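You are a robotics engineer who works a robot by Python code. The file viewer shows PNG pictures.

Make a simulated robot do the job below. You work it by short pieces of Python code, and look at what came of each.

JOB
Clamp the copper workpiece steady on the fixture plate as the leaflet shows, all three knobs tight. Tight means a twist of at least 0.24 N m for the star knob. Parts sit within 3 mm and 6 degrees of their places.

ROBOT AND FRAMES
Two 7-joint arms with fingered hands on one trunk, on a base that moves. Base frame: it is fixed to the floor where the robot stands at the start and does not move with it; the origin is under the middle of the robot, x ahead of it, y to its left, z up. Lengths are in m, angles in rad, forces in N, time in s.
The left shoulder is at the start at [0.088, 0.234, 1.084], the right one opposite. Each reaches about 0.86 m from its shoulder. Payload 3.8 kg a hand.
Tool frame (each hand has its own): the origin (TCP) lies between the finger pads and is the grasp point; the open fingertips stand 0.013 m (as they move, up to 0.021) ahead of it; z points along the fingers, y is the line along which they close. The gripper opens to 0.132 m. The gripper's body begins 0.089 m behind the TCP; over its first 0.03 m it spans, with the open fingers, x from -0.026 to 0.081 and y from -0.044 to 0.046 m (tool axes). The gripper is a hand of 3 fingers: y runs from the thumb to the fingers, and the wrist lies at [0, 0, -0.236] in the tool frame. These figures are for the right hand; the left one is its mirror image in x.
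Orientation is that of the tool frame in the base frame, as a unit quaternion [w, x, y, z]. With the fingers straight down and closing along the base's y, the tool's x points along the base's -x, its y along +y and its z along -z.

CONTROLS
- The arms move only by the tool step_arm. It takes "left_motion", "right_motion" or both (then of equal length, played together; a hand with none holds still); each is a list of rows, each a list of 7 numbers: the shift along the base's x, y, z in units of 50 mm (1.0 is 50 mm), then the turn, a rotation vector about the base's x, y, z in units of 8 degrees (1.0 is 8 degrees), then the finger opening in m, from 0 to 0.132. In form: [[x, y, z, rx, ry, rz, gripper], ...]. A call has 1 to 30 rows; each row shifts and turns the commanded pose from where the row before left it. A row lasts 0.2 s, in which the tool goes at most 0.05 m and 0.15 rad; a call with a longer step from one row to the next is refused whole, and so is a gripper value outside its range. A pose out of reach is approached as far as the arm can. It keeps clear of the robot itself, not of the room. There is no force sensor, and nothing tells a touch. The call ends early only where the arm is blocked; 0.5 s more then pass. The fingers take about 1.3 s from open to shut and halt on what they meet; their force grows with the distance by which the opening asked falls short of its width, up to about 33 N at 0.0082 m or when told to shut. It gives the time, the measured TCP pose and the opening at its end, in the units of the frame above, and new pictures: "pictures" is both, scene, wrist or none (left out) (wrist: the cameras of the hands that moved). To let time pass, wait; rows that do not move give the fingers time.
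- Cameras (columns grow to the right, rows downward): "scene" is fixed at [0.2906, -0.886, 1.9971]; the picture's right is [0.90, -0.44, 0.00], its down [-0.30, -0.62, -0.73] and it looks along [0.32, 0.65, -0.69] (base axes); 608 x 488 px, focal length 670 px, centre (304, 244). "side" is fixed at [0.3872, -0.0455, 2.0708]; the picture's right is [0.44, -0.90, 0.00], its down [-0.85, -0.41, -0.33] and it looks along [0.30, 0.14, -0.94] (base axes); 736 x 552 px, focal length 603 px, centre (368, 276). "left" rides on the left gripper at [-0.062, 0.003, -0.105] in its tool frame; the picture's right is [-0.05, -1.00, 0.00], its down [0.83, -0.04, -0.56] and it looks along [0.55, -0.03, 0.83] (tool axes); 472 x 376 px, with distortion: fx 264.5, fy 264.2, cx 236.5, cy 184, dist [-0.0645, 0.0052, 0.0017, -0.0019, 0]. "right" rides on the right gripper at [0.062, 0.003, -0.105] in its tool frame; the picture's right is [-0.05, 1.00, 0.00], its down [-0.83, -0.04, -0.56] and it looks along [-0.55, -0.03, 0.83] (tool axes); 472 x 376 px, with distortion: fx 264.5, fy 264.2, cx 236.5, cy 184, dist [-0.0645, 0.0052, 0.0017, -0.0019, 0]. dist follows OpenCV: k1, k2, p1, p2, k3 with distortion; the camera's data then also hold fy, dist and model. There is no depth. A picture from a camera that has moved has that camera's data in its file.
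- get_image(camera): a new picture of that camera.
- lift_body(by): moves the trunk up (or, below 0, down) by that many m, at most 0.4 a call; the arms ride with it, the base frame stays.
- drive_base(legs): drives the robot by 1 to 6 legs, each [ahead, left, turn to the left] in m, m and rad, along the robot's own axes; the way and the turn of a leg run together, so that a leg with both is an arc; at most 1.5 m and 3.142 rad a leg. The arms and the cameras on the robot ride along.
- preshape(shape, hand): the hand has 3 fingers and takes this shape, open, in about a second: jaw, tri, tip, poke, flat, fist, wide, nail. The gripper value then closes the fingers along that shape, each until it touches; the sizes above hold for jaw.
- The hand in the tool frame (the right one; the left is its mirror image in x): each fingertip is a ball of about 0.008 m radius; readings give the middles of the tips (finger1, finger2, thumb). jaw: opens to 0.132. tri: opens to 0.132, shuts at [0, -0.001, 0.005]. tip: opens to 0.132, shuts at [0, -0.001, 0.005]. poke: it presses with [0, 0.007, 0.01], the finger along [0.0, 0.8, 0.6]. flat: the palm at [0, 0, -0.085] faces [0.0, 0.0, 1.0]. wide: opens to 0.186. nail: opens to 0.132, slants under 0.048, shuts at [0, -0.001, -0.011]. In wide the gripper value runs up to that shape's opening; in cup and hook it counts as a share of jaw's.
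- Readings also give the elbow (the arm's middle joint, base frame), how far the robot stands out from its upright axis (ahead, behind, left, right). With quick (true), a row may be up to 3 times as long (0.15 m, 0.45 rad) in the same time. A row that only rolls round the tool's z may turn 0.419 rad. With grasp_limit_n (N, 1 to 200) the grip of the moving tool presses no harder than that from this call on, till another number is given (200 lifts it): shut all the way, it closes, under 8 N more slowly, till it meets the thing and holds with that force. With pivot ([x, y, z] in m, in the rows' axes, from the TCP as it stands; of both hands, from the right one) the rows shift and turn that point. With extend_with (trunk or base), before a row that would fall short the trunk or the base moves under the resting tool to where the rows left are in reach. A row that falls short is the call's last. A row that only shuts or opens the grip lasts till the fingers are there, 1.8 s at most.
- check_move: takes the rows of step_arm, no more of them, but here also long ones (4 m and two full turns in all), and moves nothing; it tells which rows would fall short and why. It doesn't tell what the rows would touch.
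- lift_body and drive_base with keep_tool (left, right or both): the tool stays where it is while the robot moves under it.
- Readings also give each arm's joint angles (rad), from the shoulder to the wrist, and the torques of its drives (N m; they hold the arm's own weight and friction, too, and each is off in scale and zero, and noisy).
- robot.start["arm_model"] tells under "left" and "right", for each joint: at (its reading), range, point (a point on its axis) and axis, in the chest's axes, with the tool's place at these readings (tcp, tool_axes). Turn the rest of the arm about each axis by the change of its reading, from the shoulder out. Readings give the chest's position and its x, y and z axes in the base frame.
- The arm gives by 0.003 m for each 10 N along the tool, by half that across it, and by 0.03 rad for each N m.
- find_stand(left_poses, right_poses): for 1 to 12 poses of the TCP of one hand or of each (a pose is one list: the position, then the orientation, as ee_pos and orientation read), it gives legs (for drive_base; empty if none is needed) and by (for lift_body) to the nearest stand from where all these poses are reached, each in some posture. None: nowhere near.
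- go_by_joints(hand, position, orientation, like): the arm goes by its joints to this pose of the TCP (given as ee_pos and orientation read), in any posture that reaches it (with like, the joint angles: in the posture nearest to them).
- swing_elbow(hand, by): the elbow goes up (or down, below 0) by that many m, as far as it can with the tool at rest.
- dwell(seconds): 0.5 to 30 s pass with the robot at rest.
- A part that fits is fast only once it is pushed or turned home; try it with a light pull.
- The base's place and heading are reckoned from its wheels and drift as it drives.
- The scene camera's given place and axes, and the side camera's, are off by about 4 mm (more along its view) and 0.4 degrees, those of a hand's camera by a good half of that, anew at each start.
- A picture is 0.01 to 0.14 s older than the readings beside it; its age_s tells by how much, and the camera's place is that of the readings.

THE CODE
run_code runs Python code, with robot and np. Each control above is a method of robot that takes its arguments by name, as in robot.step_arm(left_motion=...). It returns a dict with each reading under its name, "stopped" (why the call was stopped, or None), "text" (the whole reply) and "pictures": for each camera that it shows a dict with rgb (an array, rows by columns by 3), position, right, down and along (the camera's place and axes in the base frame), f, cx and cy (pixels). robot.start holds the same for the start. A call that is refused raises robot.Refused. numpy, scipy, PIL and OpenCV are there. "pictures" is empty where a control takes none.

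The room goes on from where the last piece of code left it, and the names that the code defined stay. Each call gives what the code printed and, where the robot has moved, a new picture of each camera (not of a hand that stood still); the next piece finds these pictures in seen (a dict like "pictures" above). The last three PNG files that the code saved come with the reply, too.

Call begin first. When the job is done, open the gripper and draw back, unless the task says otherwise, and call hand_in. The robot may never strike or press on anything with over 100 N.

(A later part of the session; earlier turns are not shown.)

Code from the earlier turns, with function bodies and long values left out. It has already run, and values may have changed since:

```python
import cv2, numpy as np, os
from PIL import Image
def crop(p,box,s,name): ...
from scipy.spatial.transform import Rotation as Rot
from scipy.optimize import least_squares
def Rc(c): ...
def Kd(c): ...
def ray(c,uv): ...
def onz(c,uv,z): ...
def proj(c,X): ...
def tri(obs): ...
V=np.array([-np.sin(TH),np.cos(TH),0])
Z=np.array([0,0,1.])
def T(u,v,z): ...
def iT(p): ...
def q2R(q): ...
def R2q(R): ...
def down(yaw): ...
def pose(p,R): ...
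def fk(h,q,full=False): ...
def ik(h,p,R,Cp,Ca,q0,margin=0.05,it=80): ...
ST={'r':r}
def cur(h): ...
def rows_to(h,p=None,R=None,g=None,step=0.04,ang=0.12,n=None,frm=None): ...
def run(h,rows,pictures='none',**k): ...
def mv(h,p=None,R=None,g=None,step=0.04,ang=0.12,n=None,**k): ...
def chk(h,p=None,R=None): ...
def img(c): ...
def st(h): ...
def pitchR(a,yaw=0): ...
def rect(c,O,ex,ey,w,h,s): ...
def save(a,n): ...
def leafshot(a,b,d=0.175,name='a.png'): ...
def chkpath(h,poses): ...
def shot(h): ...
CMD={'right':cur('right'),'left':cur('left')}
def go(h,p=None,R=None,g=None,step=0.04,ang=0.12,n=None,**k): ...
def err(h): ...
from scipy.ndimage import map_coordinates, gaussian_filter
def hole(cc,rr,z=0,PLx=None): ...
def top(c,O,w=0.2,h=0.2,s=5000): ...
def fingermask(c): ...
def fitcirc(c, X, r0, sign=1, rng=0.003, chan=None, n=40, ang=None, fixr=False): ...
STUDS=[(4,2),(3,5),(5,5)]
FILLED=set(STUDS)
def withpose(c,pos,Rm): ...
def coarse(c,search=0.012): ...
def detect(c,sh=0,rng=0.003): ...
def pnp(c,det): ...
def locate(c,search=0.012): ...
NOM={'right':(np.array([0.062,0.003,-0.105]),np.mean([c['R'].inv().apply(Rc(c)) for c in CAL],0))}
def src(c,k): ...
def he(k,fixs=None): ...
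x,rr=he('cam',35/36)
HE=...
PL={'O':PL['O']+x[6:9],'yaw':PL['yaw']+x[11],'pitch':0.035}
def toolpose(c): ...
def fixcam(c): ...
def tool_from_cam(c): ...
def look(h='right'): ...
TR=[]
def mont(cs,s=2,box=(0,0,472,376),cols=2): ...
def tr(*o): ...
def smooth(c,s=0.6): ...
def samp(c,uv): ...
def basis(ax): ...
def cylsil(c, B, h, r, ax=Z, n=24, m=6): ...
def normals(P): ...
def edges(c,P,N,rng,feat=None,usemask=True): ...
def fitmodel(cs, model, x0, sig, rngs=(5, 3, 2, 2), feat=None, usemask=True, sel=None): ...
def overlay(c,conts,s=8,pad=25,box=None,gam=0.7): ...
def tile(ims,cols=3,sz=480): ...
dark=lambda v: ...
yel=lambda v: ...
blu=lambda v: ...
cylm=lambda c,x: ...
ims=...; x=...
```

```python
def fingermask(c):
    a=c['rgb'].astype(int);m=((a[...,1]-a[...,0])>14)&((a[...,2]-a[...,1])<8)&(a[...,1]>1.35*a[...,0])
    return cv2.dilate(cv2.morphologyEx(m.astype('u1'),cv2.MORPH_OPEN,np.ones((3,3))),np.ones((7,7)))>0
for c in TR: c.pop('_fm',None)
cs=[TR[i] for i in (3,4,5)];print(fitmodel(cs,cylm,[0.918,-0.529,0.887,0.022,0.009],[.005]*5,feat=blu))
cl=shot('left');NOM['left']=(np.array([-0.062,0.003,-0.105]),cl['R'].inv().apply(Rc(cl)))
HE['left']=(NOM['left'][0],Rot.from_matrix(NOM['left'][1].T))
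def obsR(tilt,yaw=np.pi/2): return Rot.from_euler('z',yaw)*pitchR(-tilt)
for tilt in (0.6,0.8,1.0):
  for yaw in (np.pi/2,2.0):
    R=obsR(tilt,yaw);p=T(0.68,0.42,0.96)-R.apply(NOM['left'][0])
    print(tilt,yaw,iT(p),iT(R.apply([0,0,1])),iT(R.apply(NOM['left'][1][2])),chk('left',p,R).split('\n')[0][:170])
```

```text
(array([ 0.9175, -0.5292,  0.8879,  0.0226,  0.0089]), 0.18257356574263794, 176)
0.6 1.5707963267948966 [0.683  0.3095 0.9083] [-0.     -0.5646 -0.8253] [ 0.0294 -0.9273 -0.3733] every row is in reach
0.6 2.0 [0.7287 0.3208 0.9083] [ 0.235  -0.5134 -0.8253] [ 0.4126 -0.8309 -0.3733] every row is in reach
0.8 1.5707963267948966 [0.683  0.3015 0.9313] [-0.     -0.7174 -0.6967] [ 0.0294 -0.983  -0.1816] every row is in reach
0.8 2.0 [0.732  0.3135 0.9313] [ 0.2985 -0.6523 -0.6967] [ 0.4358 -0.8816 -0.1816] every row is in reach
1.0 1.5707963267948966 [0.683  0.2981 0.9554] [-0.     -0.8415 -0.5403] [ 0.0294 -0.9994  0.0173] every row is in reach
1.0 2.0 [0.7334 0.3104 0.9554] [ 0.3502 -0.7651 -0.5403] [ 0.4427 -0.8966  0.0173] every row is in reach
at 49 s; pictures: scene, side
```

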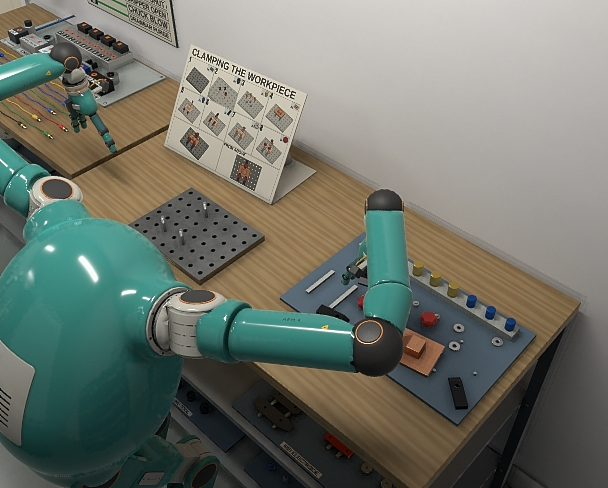

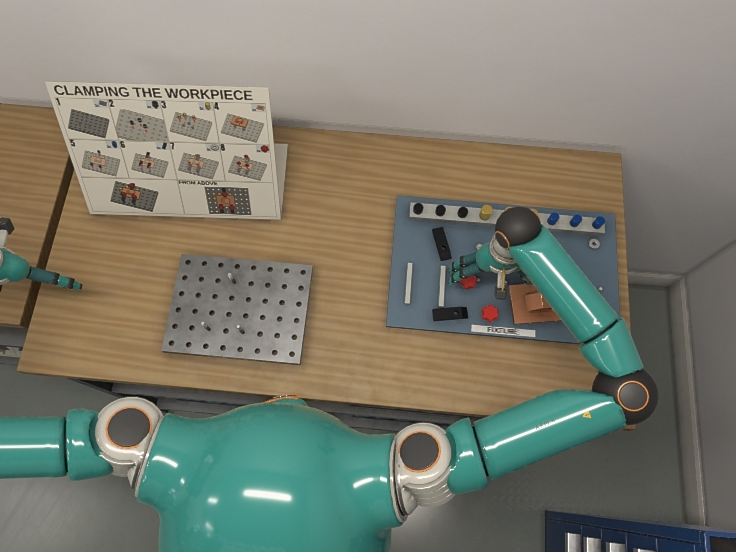

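```python
CMD['left']=cur('left')
R=obsR(0.9);p=T(0.68,0.42,0.955)-R.apply(NOM['left'][0])
go('left',p+0.04*Z+0.06*V,R);go('left',p,R);st('left')
OBS0=(p,R)
cl=look('left');crop(cl,(0,0,472,376),3,'a.png')
go('right',T(0.72,-0.1,0.98),down(0))
go('right',T(0.68,0.12,0.965),down(0),g=0.02)
ims=[];cs=[]
for sh in ('jaw','tri','tip','nail'):
    r=robot.preshape(shape=sh,hand='right');ST['r']=r
    go('right',g=0.02);print(sh,ST['r']['right_gripper_width'],ST['r']['right_fingertips'])
    cs+=[look('right'),look('left')]
save(mont(cs[0::2]),'b.png');save(mont(cs[1::2]),'c.png')
```

```text
left uvz [0.6822 0.3013 0.9398] rot [-40.36  39.89  83.24] g 0.1318 q [1.548, 2.089, -1.405, 1.925, -0.33, 1.197, -0.188]
jaw 0.0198 [[0.0121, 0.0158, 0.0037], [-0.0124, 0.0153, 0.0038], [-0.0004, -0.0181, 0.0027]]
tri 0.018 [[0.012, 0.0117, 0.0027], [-0.0123, 0.0126, 0.0028], [0.0, -0.0136, 0.0015]]
tip 0.0204 [[0.0121, 0.0166, 0.0053], [-0.0123, 0.0164, 0.0054], [0.0006, -0.019, 0.0045]]
nail 0.0185 [[0.0115, 0.0165, -0.0108], [-0.0116, 0.0158, -0.0105], [-0.0005, -0.0182, -0.0119]]
at 72 s; pictures: scene, right, left, side, a.png, b.png, c.png
```

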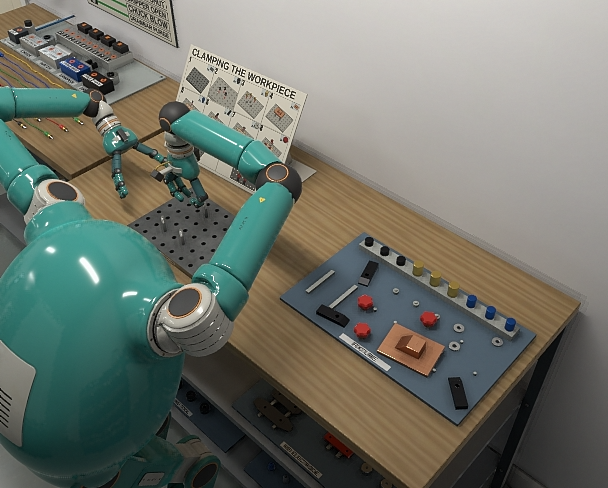

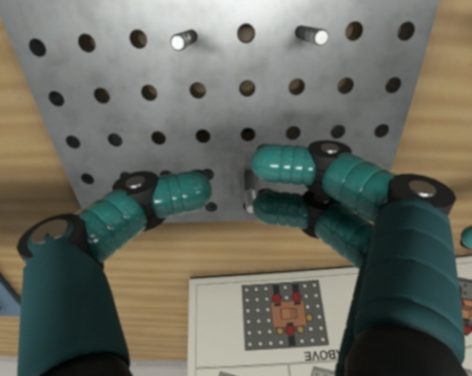

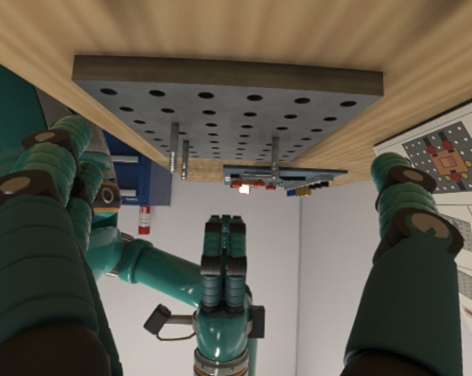

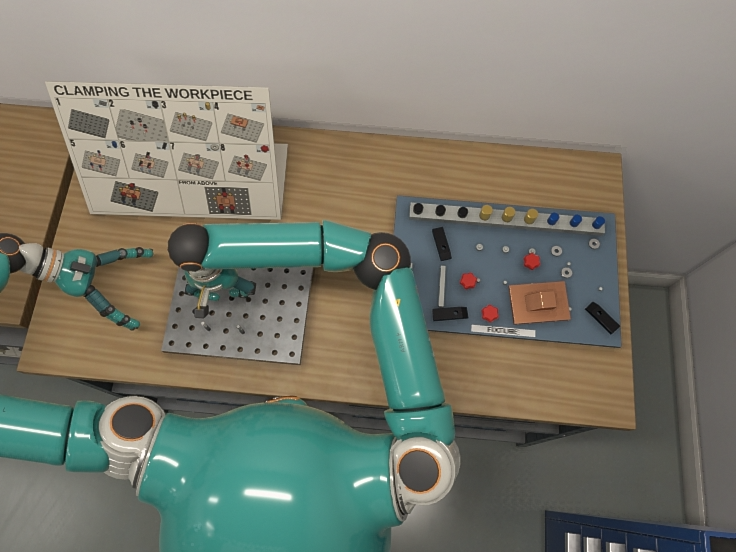

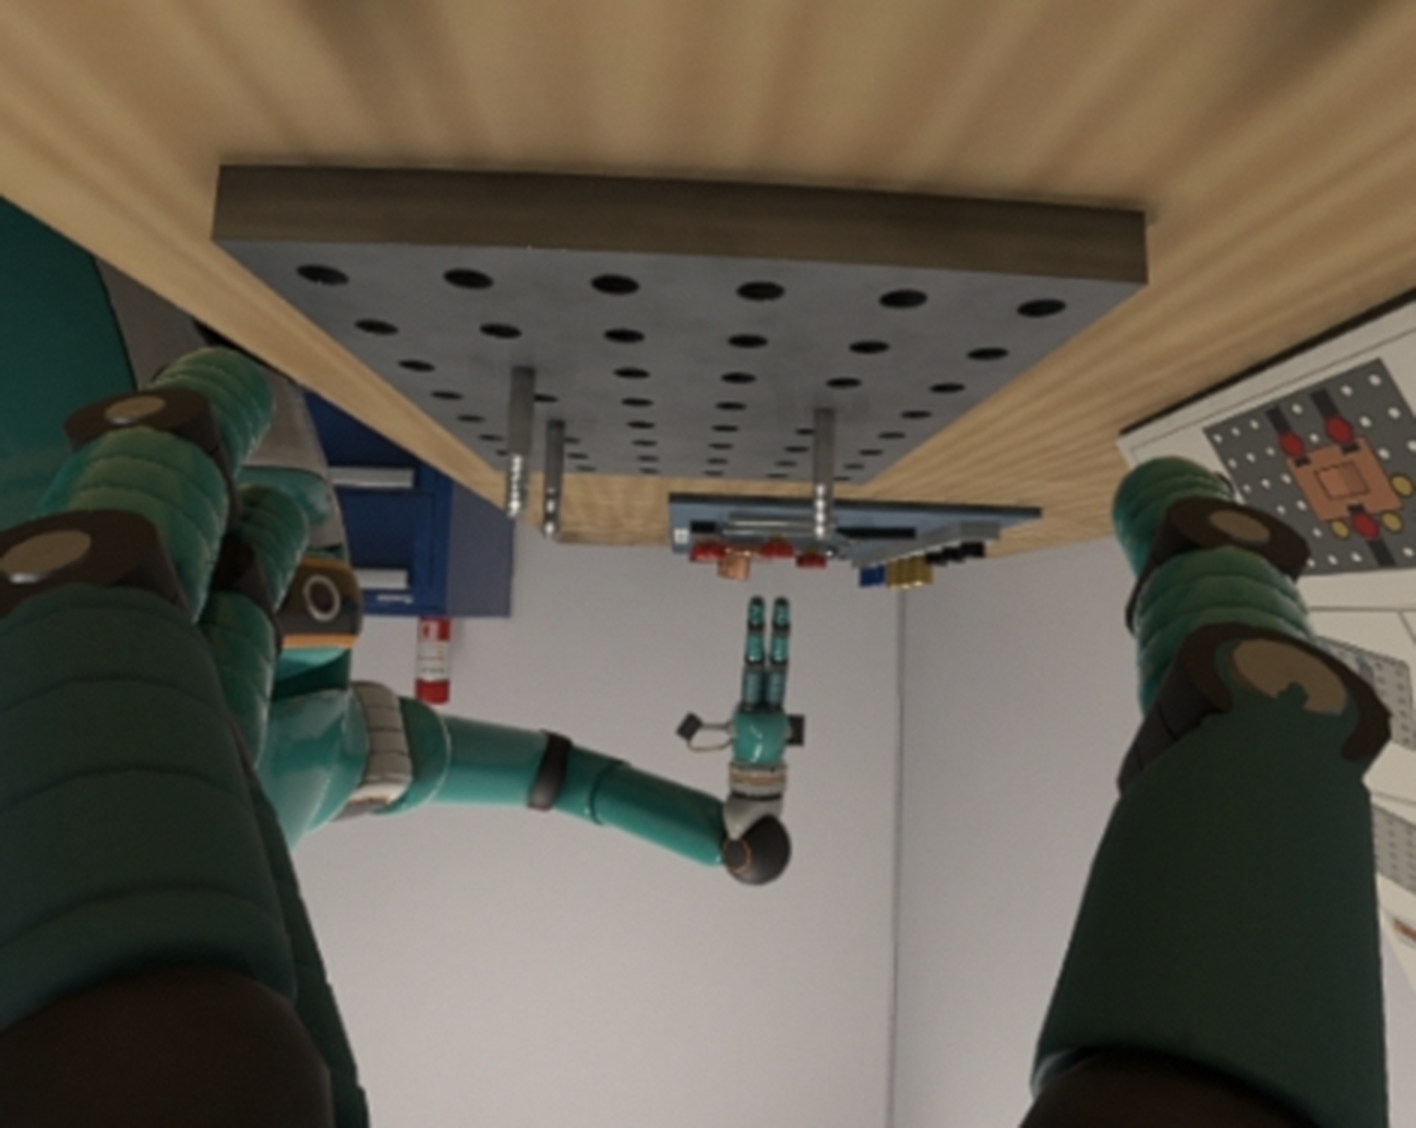

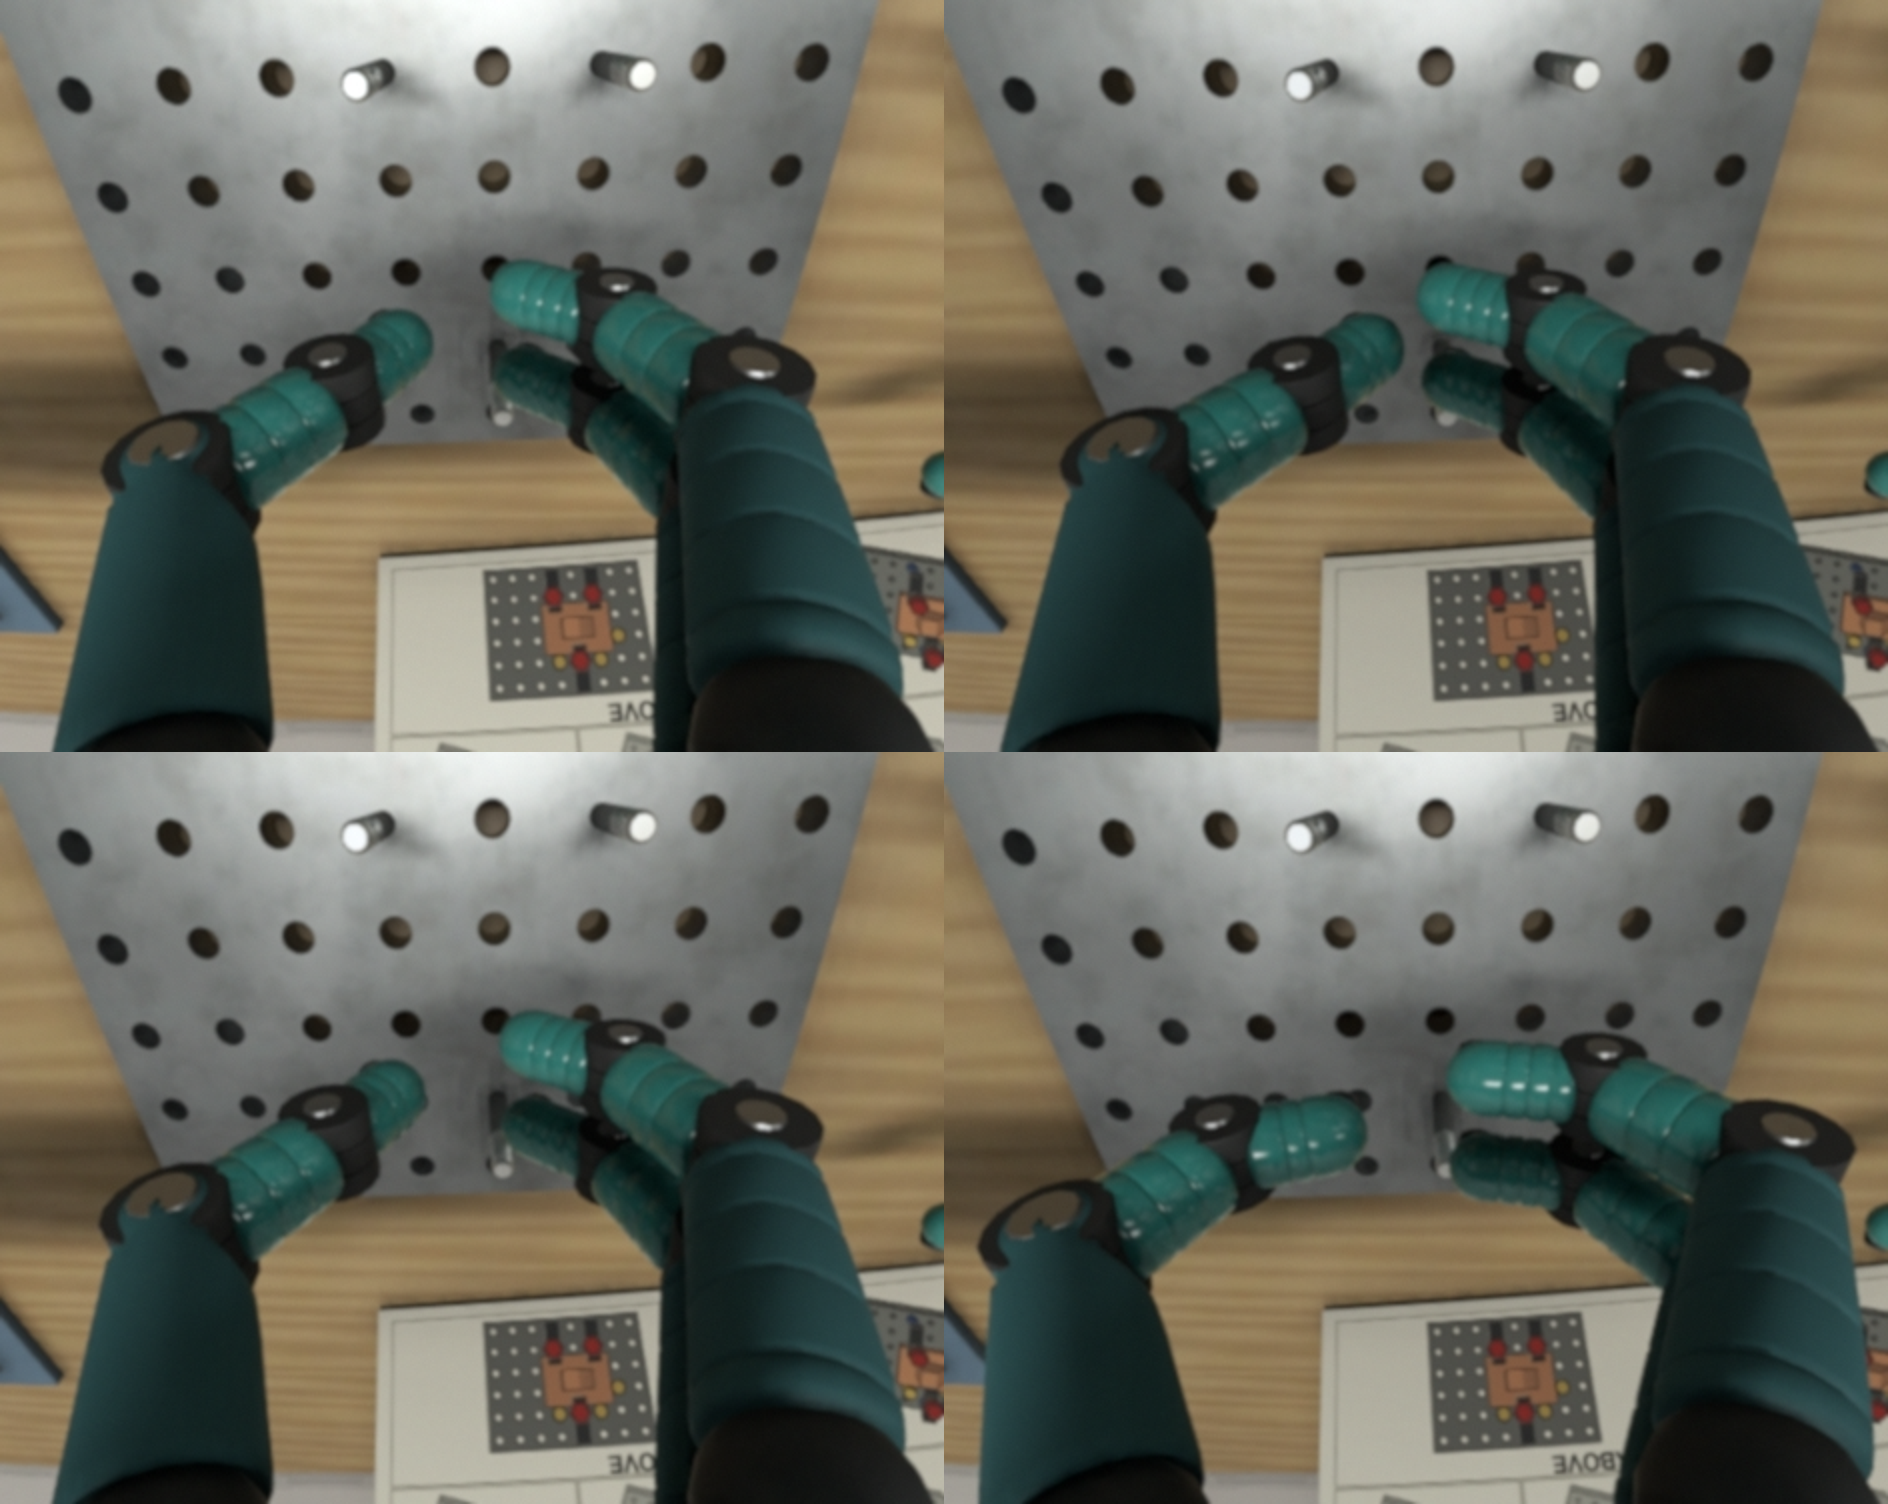

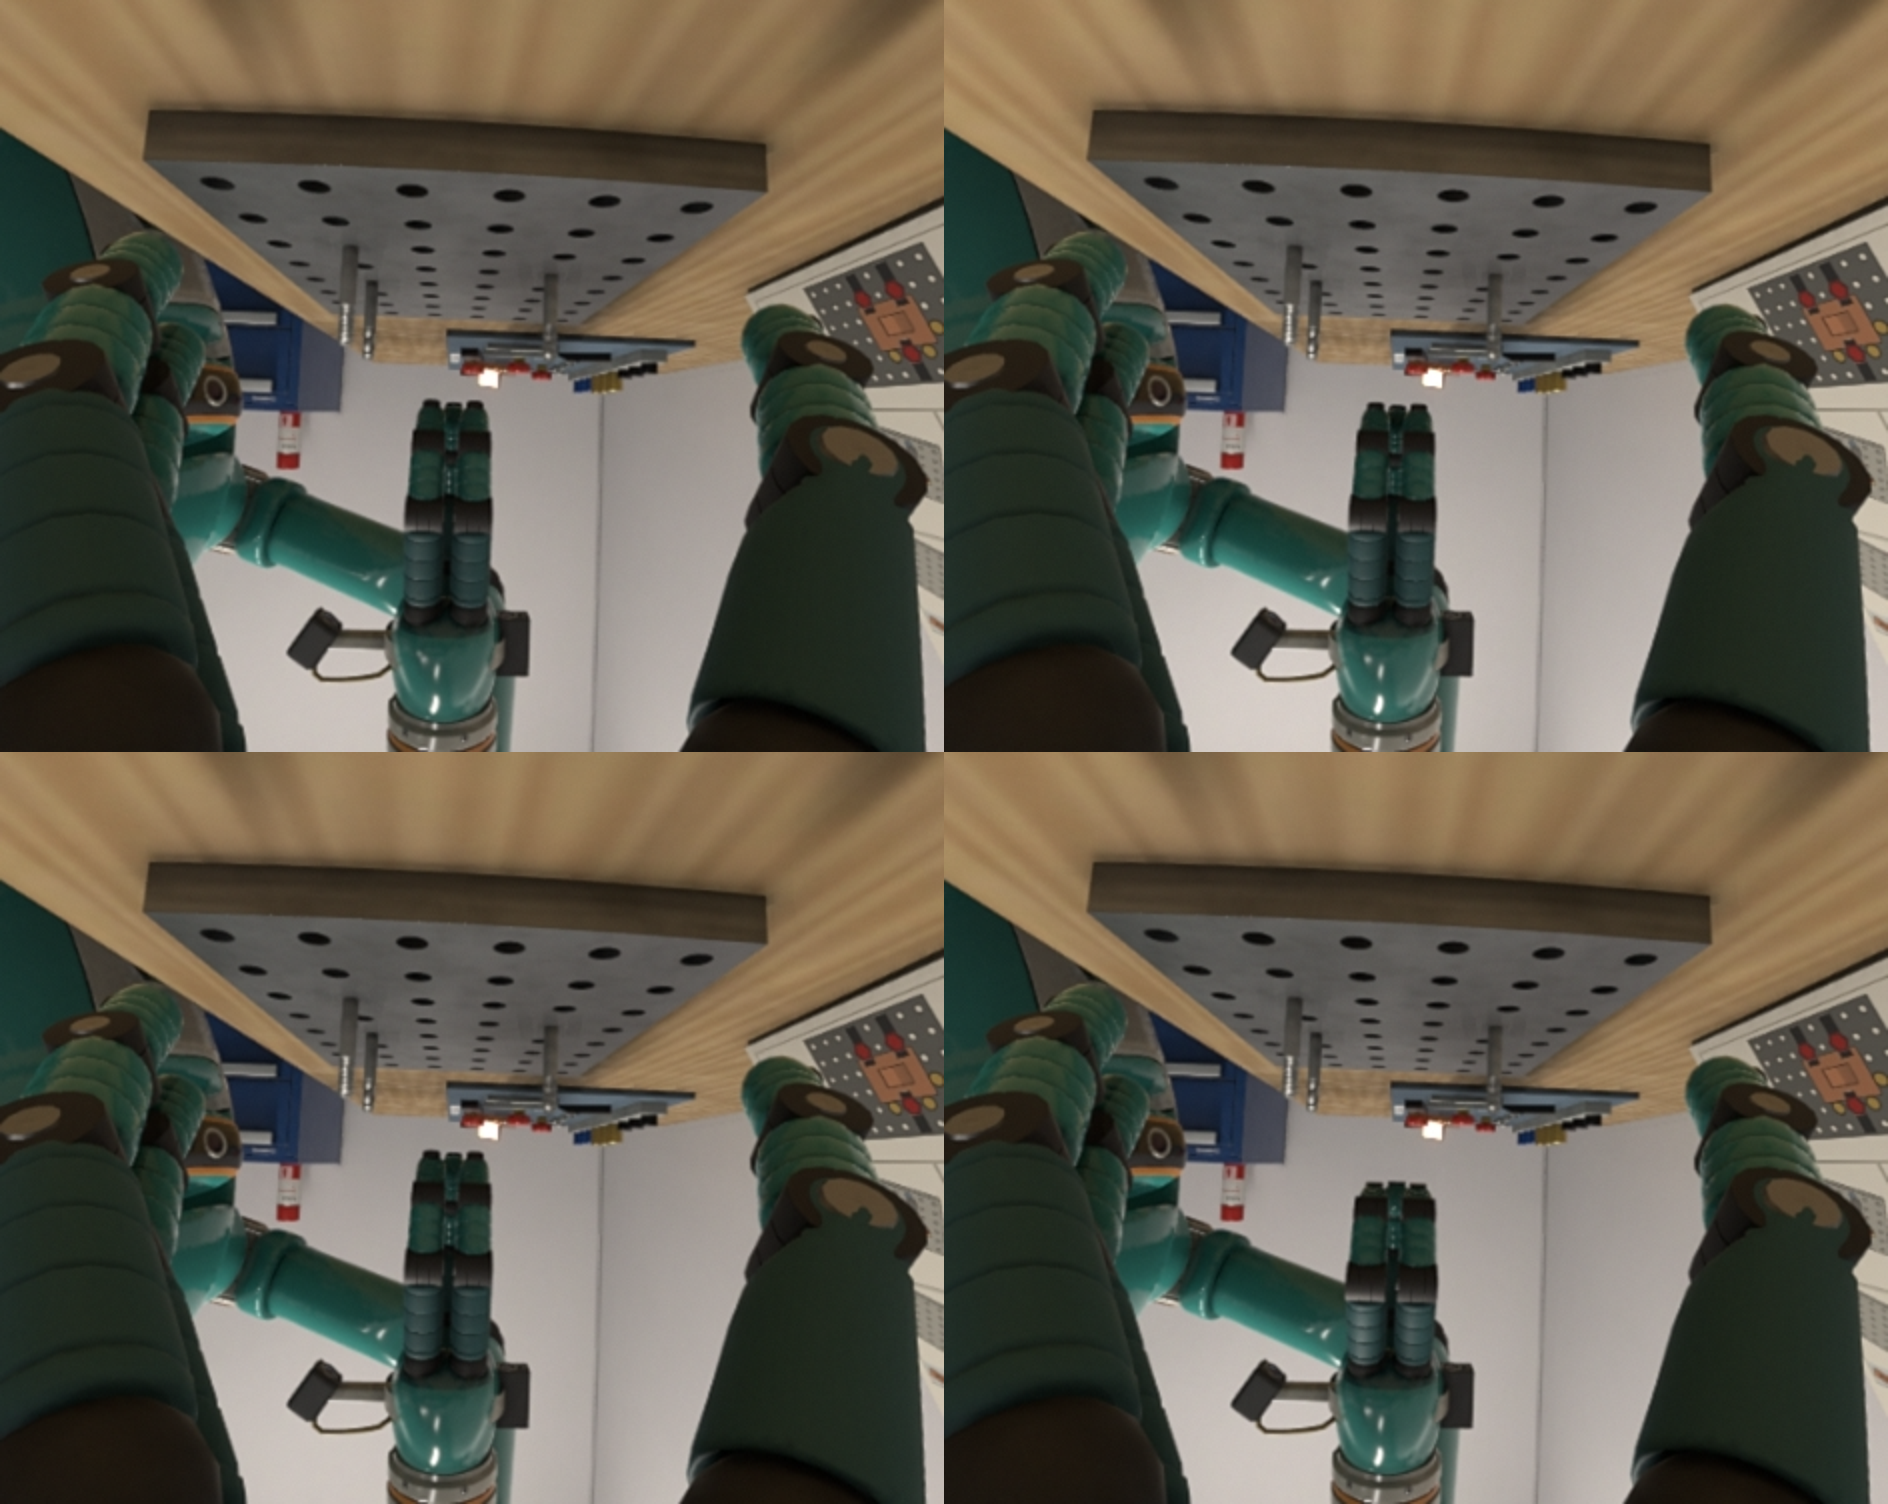

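```python
robot.preshape(shape='jaw',hand='right');go('right',g=0.02)
def detL(c,win=1.0):
    G=c['rgb'].astype('f4').mean(2);out=[];fm=fingermask(c)
    th=np.linspace(0,2*np.pi,16,endpoint=False);D=np.c_[np.cos(th),np.sin(th),0*th]
    for cc in range(1,9):
        for rr in range(1,7):
            if (cc,rr) in FILLED: continue
            X=hole(cc,rr);Pp=proj(c,X+D*0.0057);m=Pp.mean(0);hw=np.ptp(Pp,axis=0)/2
            if not(12<m[0]<460 and 12<m[1]<364) or fm[int(m[1]),int(m[0])]: continue
            m0=m.copy();ok=True
            for it in range(3):
                x0,x1=int(round(m[0]-hw[0]-1.5*win-.5)),int(round(m[0]+hw[0]+1.5*win+.5));y0,y1=int(round(m[1]-hw[1]-win-.3)),int(round(m[1]+hw[1]+win+.3))
                if x0<0 or y0<0: ok=False;break
                W=G[y0:y1+1,x0:x1+1];b=np.r_[W[0],W[-1],W[:,0],W[:,-1]];bg=np.median(b);lo=W.min()
                w=np.clip((bg-W)/(bg-lo+1e-6)-0.25,0,0.6)
                if w.sum()<0.5: ok=False;break
                yy,xx=np.mgrid[y0:y1+1,x0:x1+1];m=np.array([(w*xx).sum(),(w*yy).sum()])/w.sum()
            if ok and bg-lo>18 and np.percentile(np.abs(b-bg),90)<0.25*(bg-lo): out.append(((cc,rr),m+(proj(c,X)[0]-m0),0))
    return out
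def locateL(c):
    G=c['rgb'].astype('f4').mean(2);resp=np.clip(cv2.GaussianBlur(G,(0,0),4)-cv2.GaussianBlur(G,(0,0),1),-10,25)
    px=proj(c,[hole(cc,rr) for cc in range(1,6) for rr in range(1,7) if (cc,rr) not in FILLED]).round().astype(int)
    px=px[(px[:,0]>12)&(px[:,0]<460)&(px[:,1]>12)&(px[:,1]<364)]
    b=max((resp[px[:,1]+dy,px[:,0]+dx].sum(),dx,dy) for dx in range(-8,9) for dy in range(-5,6))
    c1=dict(c);c1['cx']=c['cx']+b[1];c1['cy']=c['cy']+b[2]
    d=detL(c1,1.5);c2,e=pnp(c,d);d=detL(c2);c2,e=pnp(c2,d)
    d=[q for q in d if np.linalg.norm(proj(c2,hole(*q[0]))[0]-q[1])<0.5];c2,e=pnp(c2,d)
    c2['det']=d;c2['e']=e;c2['raw']=c;return c2
cl=locateL(look('left'));print(len(cl['det']),cl['e'],iT(cl['position']),iT(cl['position']-cl['raw']['position'])*1e3)
cr=locate(look('right'),0.005);print(len(cr['det']),cr['e'],iT(cr['position']-cr['raw']['position'])*1e3)
p,R=cl['raw']['tp'],cl['raw']['tR'];HE['left']=(R.inv().apply(cl['position']-p),R.inv()*Rot.from_matrix(Rc(cl).T));print(HE['left'][0])
def mark(c,pts,box,s=8,flip=True,col=(255,0,255),gam=0.6):
    im=np.array(Image.fromarray(c['rgb']).crop(box).resize(((box[2]-box[0])*s,(box[3]-box[1])*s),Image.BICUBIC));im=(255*(im/255.)**gam).astype('u1')
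    for q in pts: cv2.circle(im,(int((q[0]-box[0]+.5)*s),int((q[1]-box[1]+.5)*s)),1,col,-1)
    return np.ascontiguousarray(im[::-1,::-1]) if flip else im
def ballpts(c,X,r=0.008,n=40):
    d=X-c['position'];d/=np.linalg.norm(d);e1,e2,_=basis(d+1e-6);th=np.linspace(0,2*np.pi,n,endpoint=False)
    return proj(c,X+r*np.outer(np.cos(th),e1)+r*np.outer(np.sin(th),e2))
tp,tR=tool_from_cam(cr);print(iT(tp),iT(CMD['right'][0]))
tips=tp+tR.apply(cr['tips'])
pts=np.vstack([proj(cl,[hole(*s,z) for s in STUDS for z in np.arange(0,0.0601,0.005)])]+[ballpts(cl,t) for t in tips]+[np.array([d[1] for d in cl['det']])])
save(mark(cl,pts,(150,100,310,240),8),'a.png')
pts=np.vstack([proj(cr,[hole(*s,z) for s in STUDS for z in np.arange(0,0.0601,0.005)])]+[ballpts(cr,t) for t in tips])
save(mark(cr,pts,(130,10,370,240),5),'b.png')
```

```text
36 0.08227808540802081 [0.6805 0.4201 0.9559] [ 1.6272 -1.7822  0.6357]
24 0.07323216003988281 [0.753  0.4465 0.2994]
[-0.0604  0.0014 -0.104 ]
[0.6777 0.1219 0.963 ] [0.68  0.12  0.965]
at 75 s; pictures: scene, right, side, a.png, b.png
```

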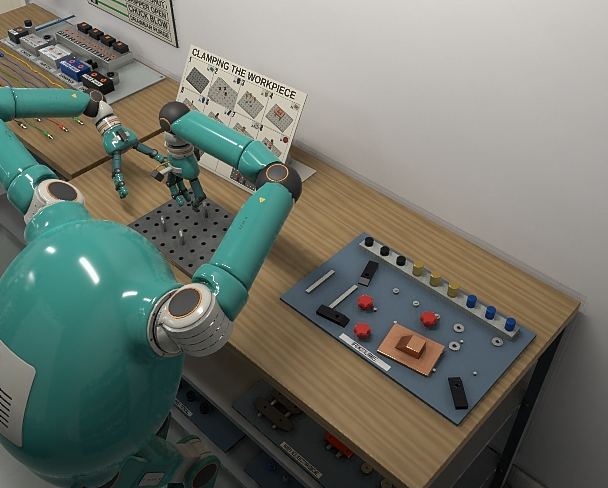

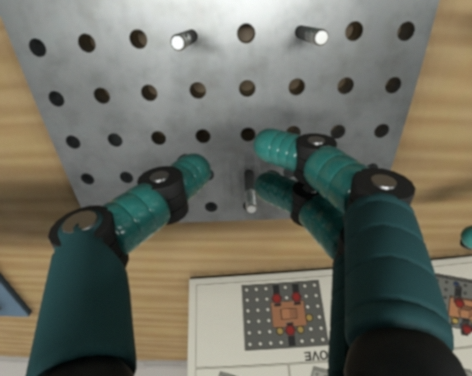

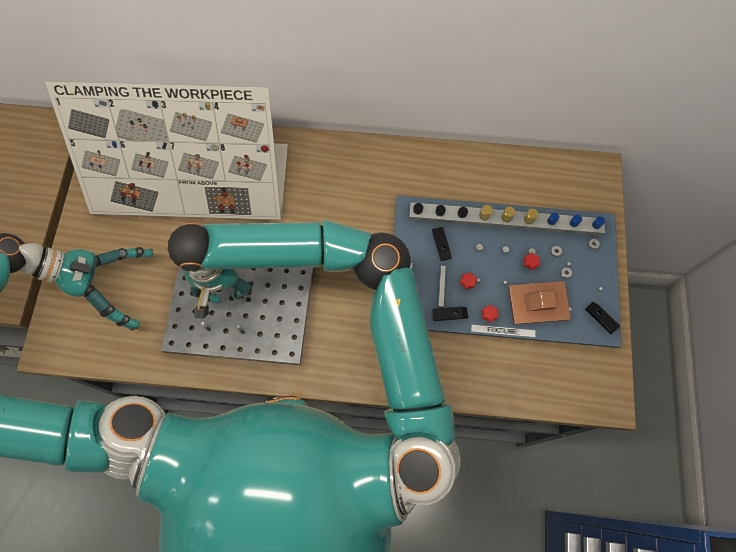

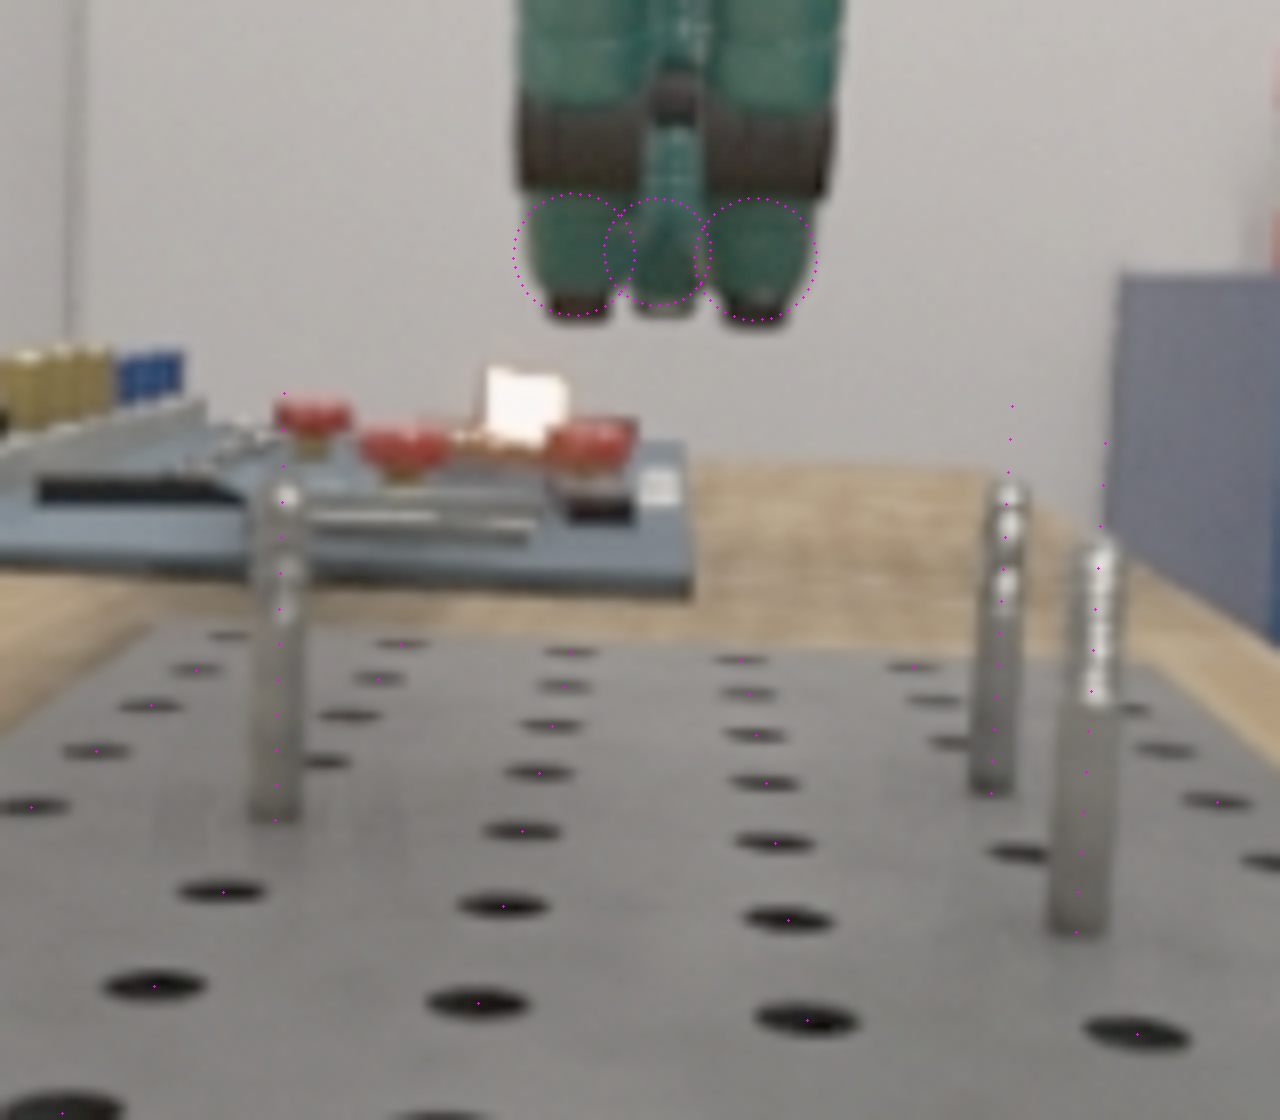

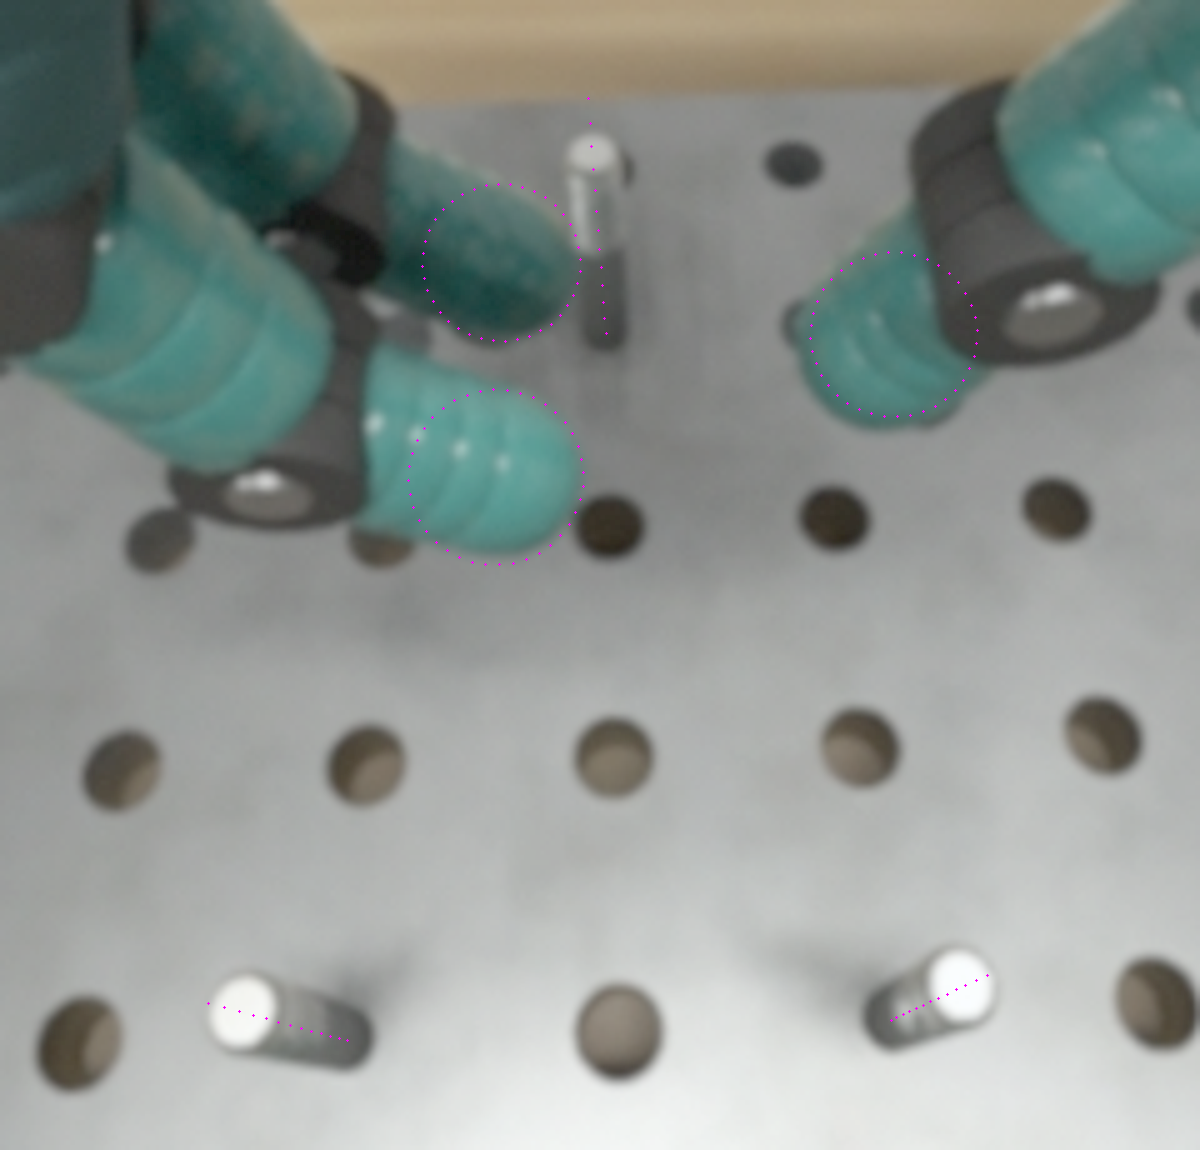

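```python
p,R=CMD['right'];CMD['right']=(p+T(-0.0023,0.0016,-0.0014),R)
go('right',T(0.75,-0.1,0.98),g=0.04)
go('right',T(0.91,-0.241,0.93),down(0));A=[look()]
go('right',T(0.92,-0.241,0.93),down(-0.8));A.append(look())
go('right',T(0.92,-0.235,0.925),down(-np.pi/2));A.append(look());print(err('right'));st('right')
x,e,n=fitmodel(A,cylm,[0.920,-0.241,0.887,0.012,0.01],[.005]*5,feat=dark);print(x,e,n)
for c in A: print(fitmodel([c],cylm,x,[.005,.005,1e-5,1e-3,1e-3],feat=dark))
save(tile([overlay(c,cylm(c,x),pad=20) for c in A]),'a.png')
```

```text
(array([0.3, 1.7, 1.6]), array([0.28, 0.19, 0.18]))
right uvz [ 0.9203 -0.2333  0.9266] rot [  0.07   0.38 -89.82] g 0.0403 q [1.97, 0.983, -1.199, 1.26, 1.642, -1.709, 0.723]
[ 0.9227 -0.2414  0.8843  0.0141  0.0105] 0.5860553819019921 171
(array([ 0.9226, -0.2409,  0.8843,  0.0132,  0.0107]), 0.11650243043961937, 60)
(array([ 0.9228, -0.2418,  0.8843,  0.0132,  0.0107]), 0.11712562019921816, 59)
(array([ 0.9234, -0.2423,  0.8843,  0.013 ,  0.0109]), 0.08060455675163408, 58)
at 82 s; pictures: scene, right, side, a.png
```

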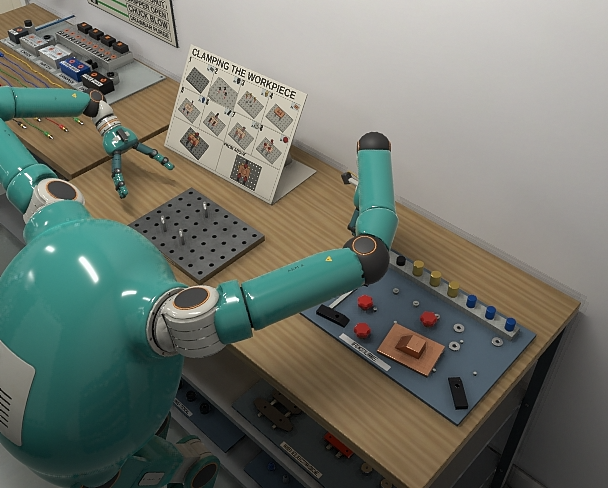

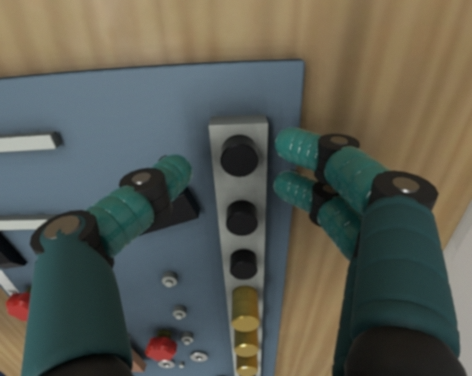

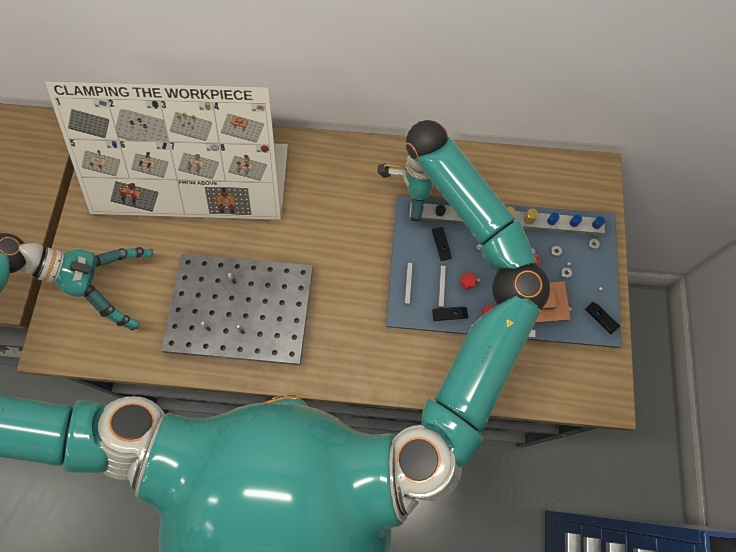

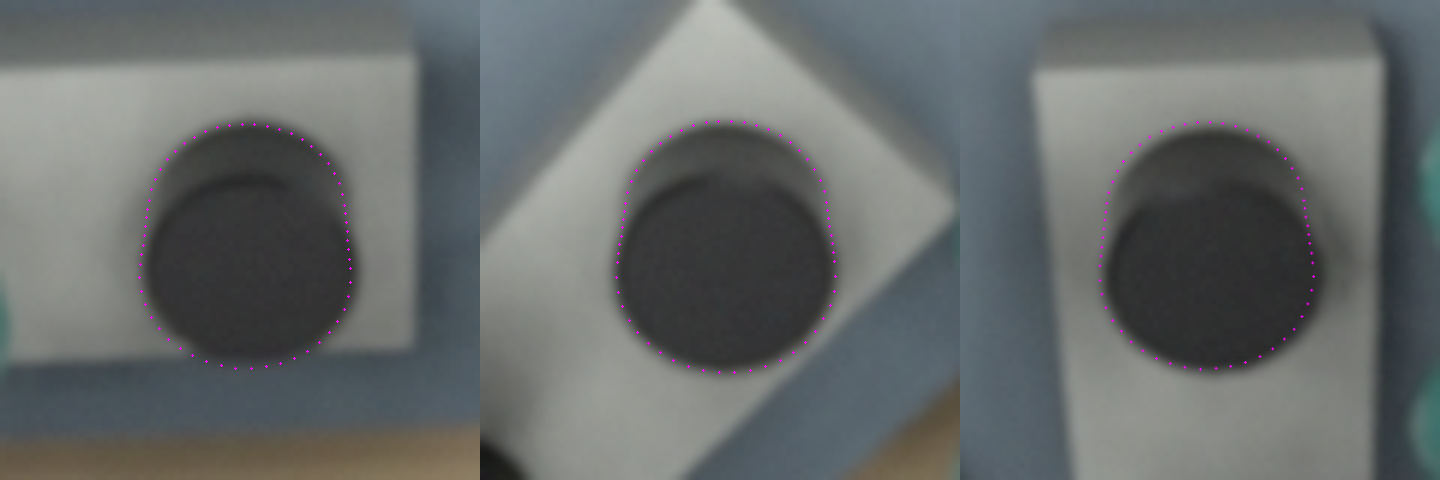

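```python
RAILA=0.0
def rowm(c,x,ks=(0,1,2)):
    a=x[5];d=T(np.sin(a),-np.cos(a),0)
    return [cylsil(c,T(x[0],x[1],x[2])+d*0.048*k,x[3],x[4]) for k in ks]
for c in [A[2],A[1],A[0],TR[1],TR[0]]:
    c.pop('_fm',None)
    print(fitmodel([c],rowm,[0.9215,-0.2415,0.886,0.0128,0.0105,-0.01],[.005,.005,.005,.002,.001,.05],feat=dark),iT(c['tp']-c['cmd'][0])*1e3)
# spacing check from all survey views with yellow and blue
for k,(idx,x0,ft) in enumerate([([0,1],[0.921,-0.241,0.887,0.0125,0.0104],dark),([1,2,6],[0.921,-0.337,0.887,0.0125,0.0104],dark),([2,5,6],[0.92,-0.433,0.887,0.028,0.0116],None),([3,4,5],[0.9175,-0.577,0.887,0.0226,0.009],blu),([3,4],[0.9175,-0.625,0.887,0.0226,0.009],blu)]):
    print(fitmodel([TR[i] for i in idx],cylm,x0,[.005]*5,feat=ft))
```

```text
(array([ 0.9235, -0.2409,  0.8872,  0.0128,  0.0106, -0.0128]), 0.1112042951066362, 178) [0.5016 1.4317 1.0513]
(array([ 0.9226, -0.2417,  0.8848,  0.013 ,  0.0107, -0.017 ]), 0.12442470737062514, 128) [-0.311   0.7756 -0.4731]
(array([ 0.922 , -0.2409,  0.8855,  0.0128,  0.0106, -0.0134]), 0.12104268494391571, 152) [ 0.3666  1.2132 -0.1801]
(array([ 0.9213, -0.241 ,  0.8851,  0.013 ,  0.0106, -0.015 ]), 0.123780475106384, 179) [-3.7443  1.8451 -3.1043]
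(array([ 0.9223, -0.2415,  0.8865,  0.0129,  0.0102, -0.0165]), 0.06698165274485743, 180) [-2.2873  2.5516 -1.382 ]
(array([ 0.9188, -0.242 ,  0.889 ,  0.0128,  0.0102]), 0.1171732388855586, 120)
(array([ 0.9215, -0.3376,  0.8862,  0.0129,  0.0104]), 0.179694476670747, 150)
(array([ 0.92  , -0.4334,  0.8859,  0.0295,  0.0114]), 0.2518227853907814, 177)
(array([ 0.9168, -0.5768,  0.8882,  0.0222,  0.009 ]), 0.18093631982676942, 180)
(array([ 0.916 , -0.6243,  0.8883,  0.0223,  0.009 ]), 0.22275685254418479, 120)
at 82 s; pictures: none, as the robot has not moved
```

```python
def tocmd(c,X): return c['cmd'][0]+(X-c['tp'])
def intool(c,X): return c['tR'].inv().apply(X-c['tp'])
R=down(-np.pi/2)
B=T(0.923,-0.2423,0.8862)
go('right',B-R.apply([0,0.0018,0.0148])+0.012*Z,g=0.034,step=0.01)
go('right',B-R.apply([0,0.0018,0.0148]),step=0.004)
c=look();x,e,n=fitmodel([c],rowm,[0.9232,-0.2415,0.886,0.0128,0.0105,-0.014],[.005,.005,.005,.0005,.0003,.05],feat=dark);print(x,e,n,intool(c,T(*x[:3])),c['tips'])
save(overlay(c,rowm(c,x),s=16,pad=30),'a.png')
```

```text
[ 0.9219 -0.2402  0.886   0.013   0.0106 -0.0128] 0.11388036176438346 176 [0.0011 0.0011 0.0155] [[ 0.0124  0.0252  0.0053]
 [-0.0123  0.0251  0.0052]
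 [ 0.0002 -0.0255  0.0037]]
at 84 s; pictures: scene, right, side, a.png
```

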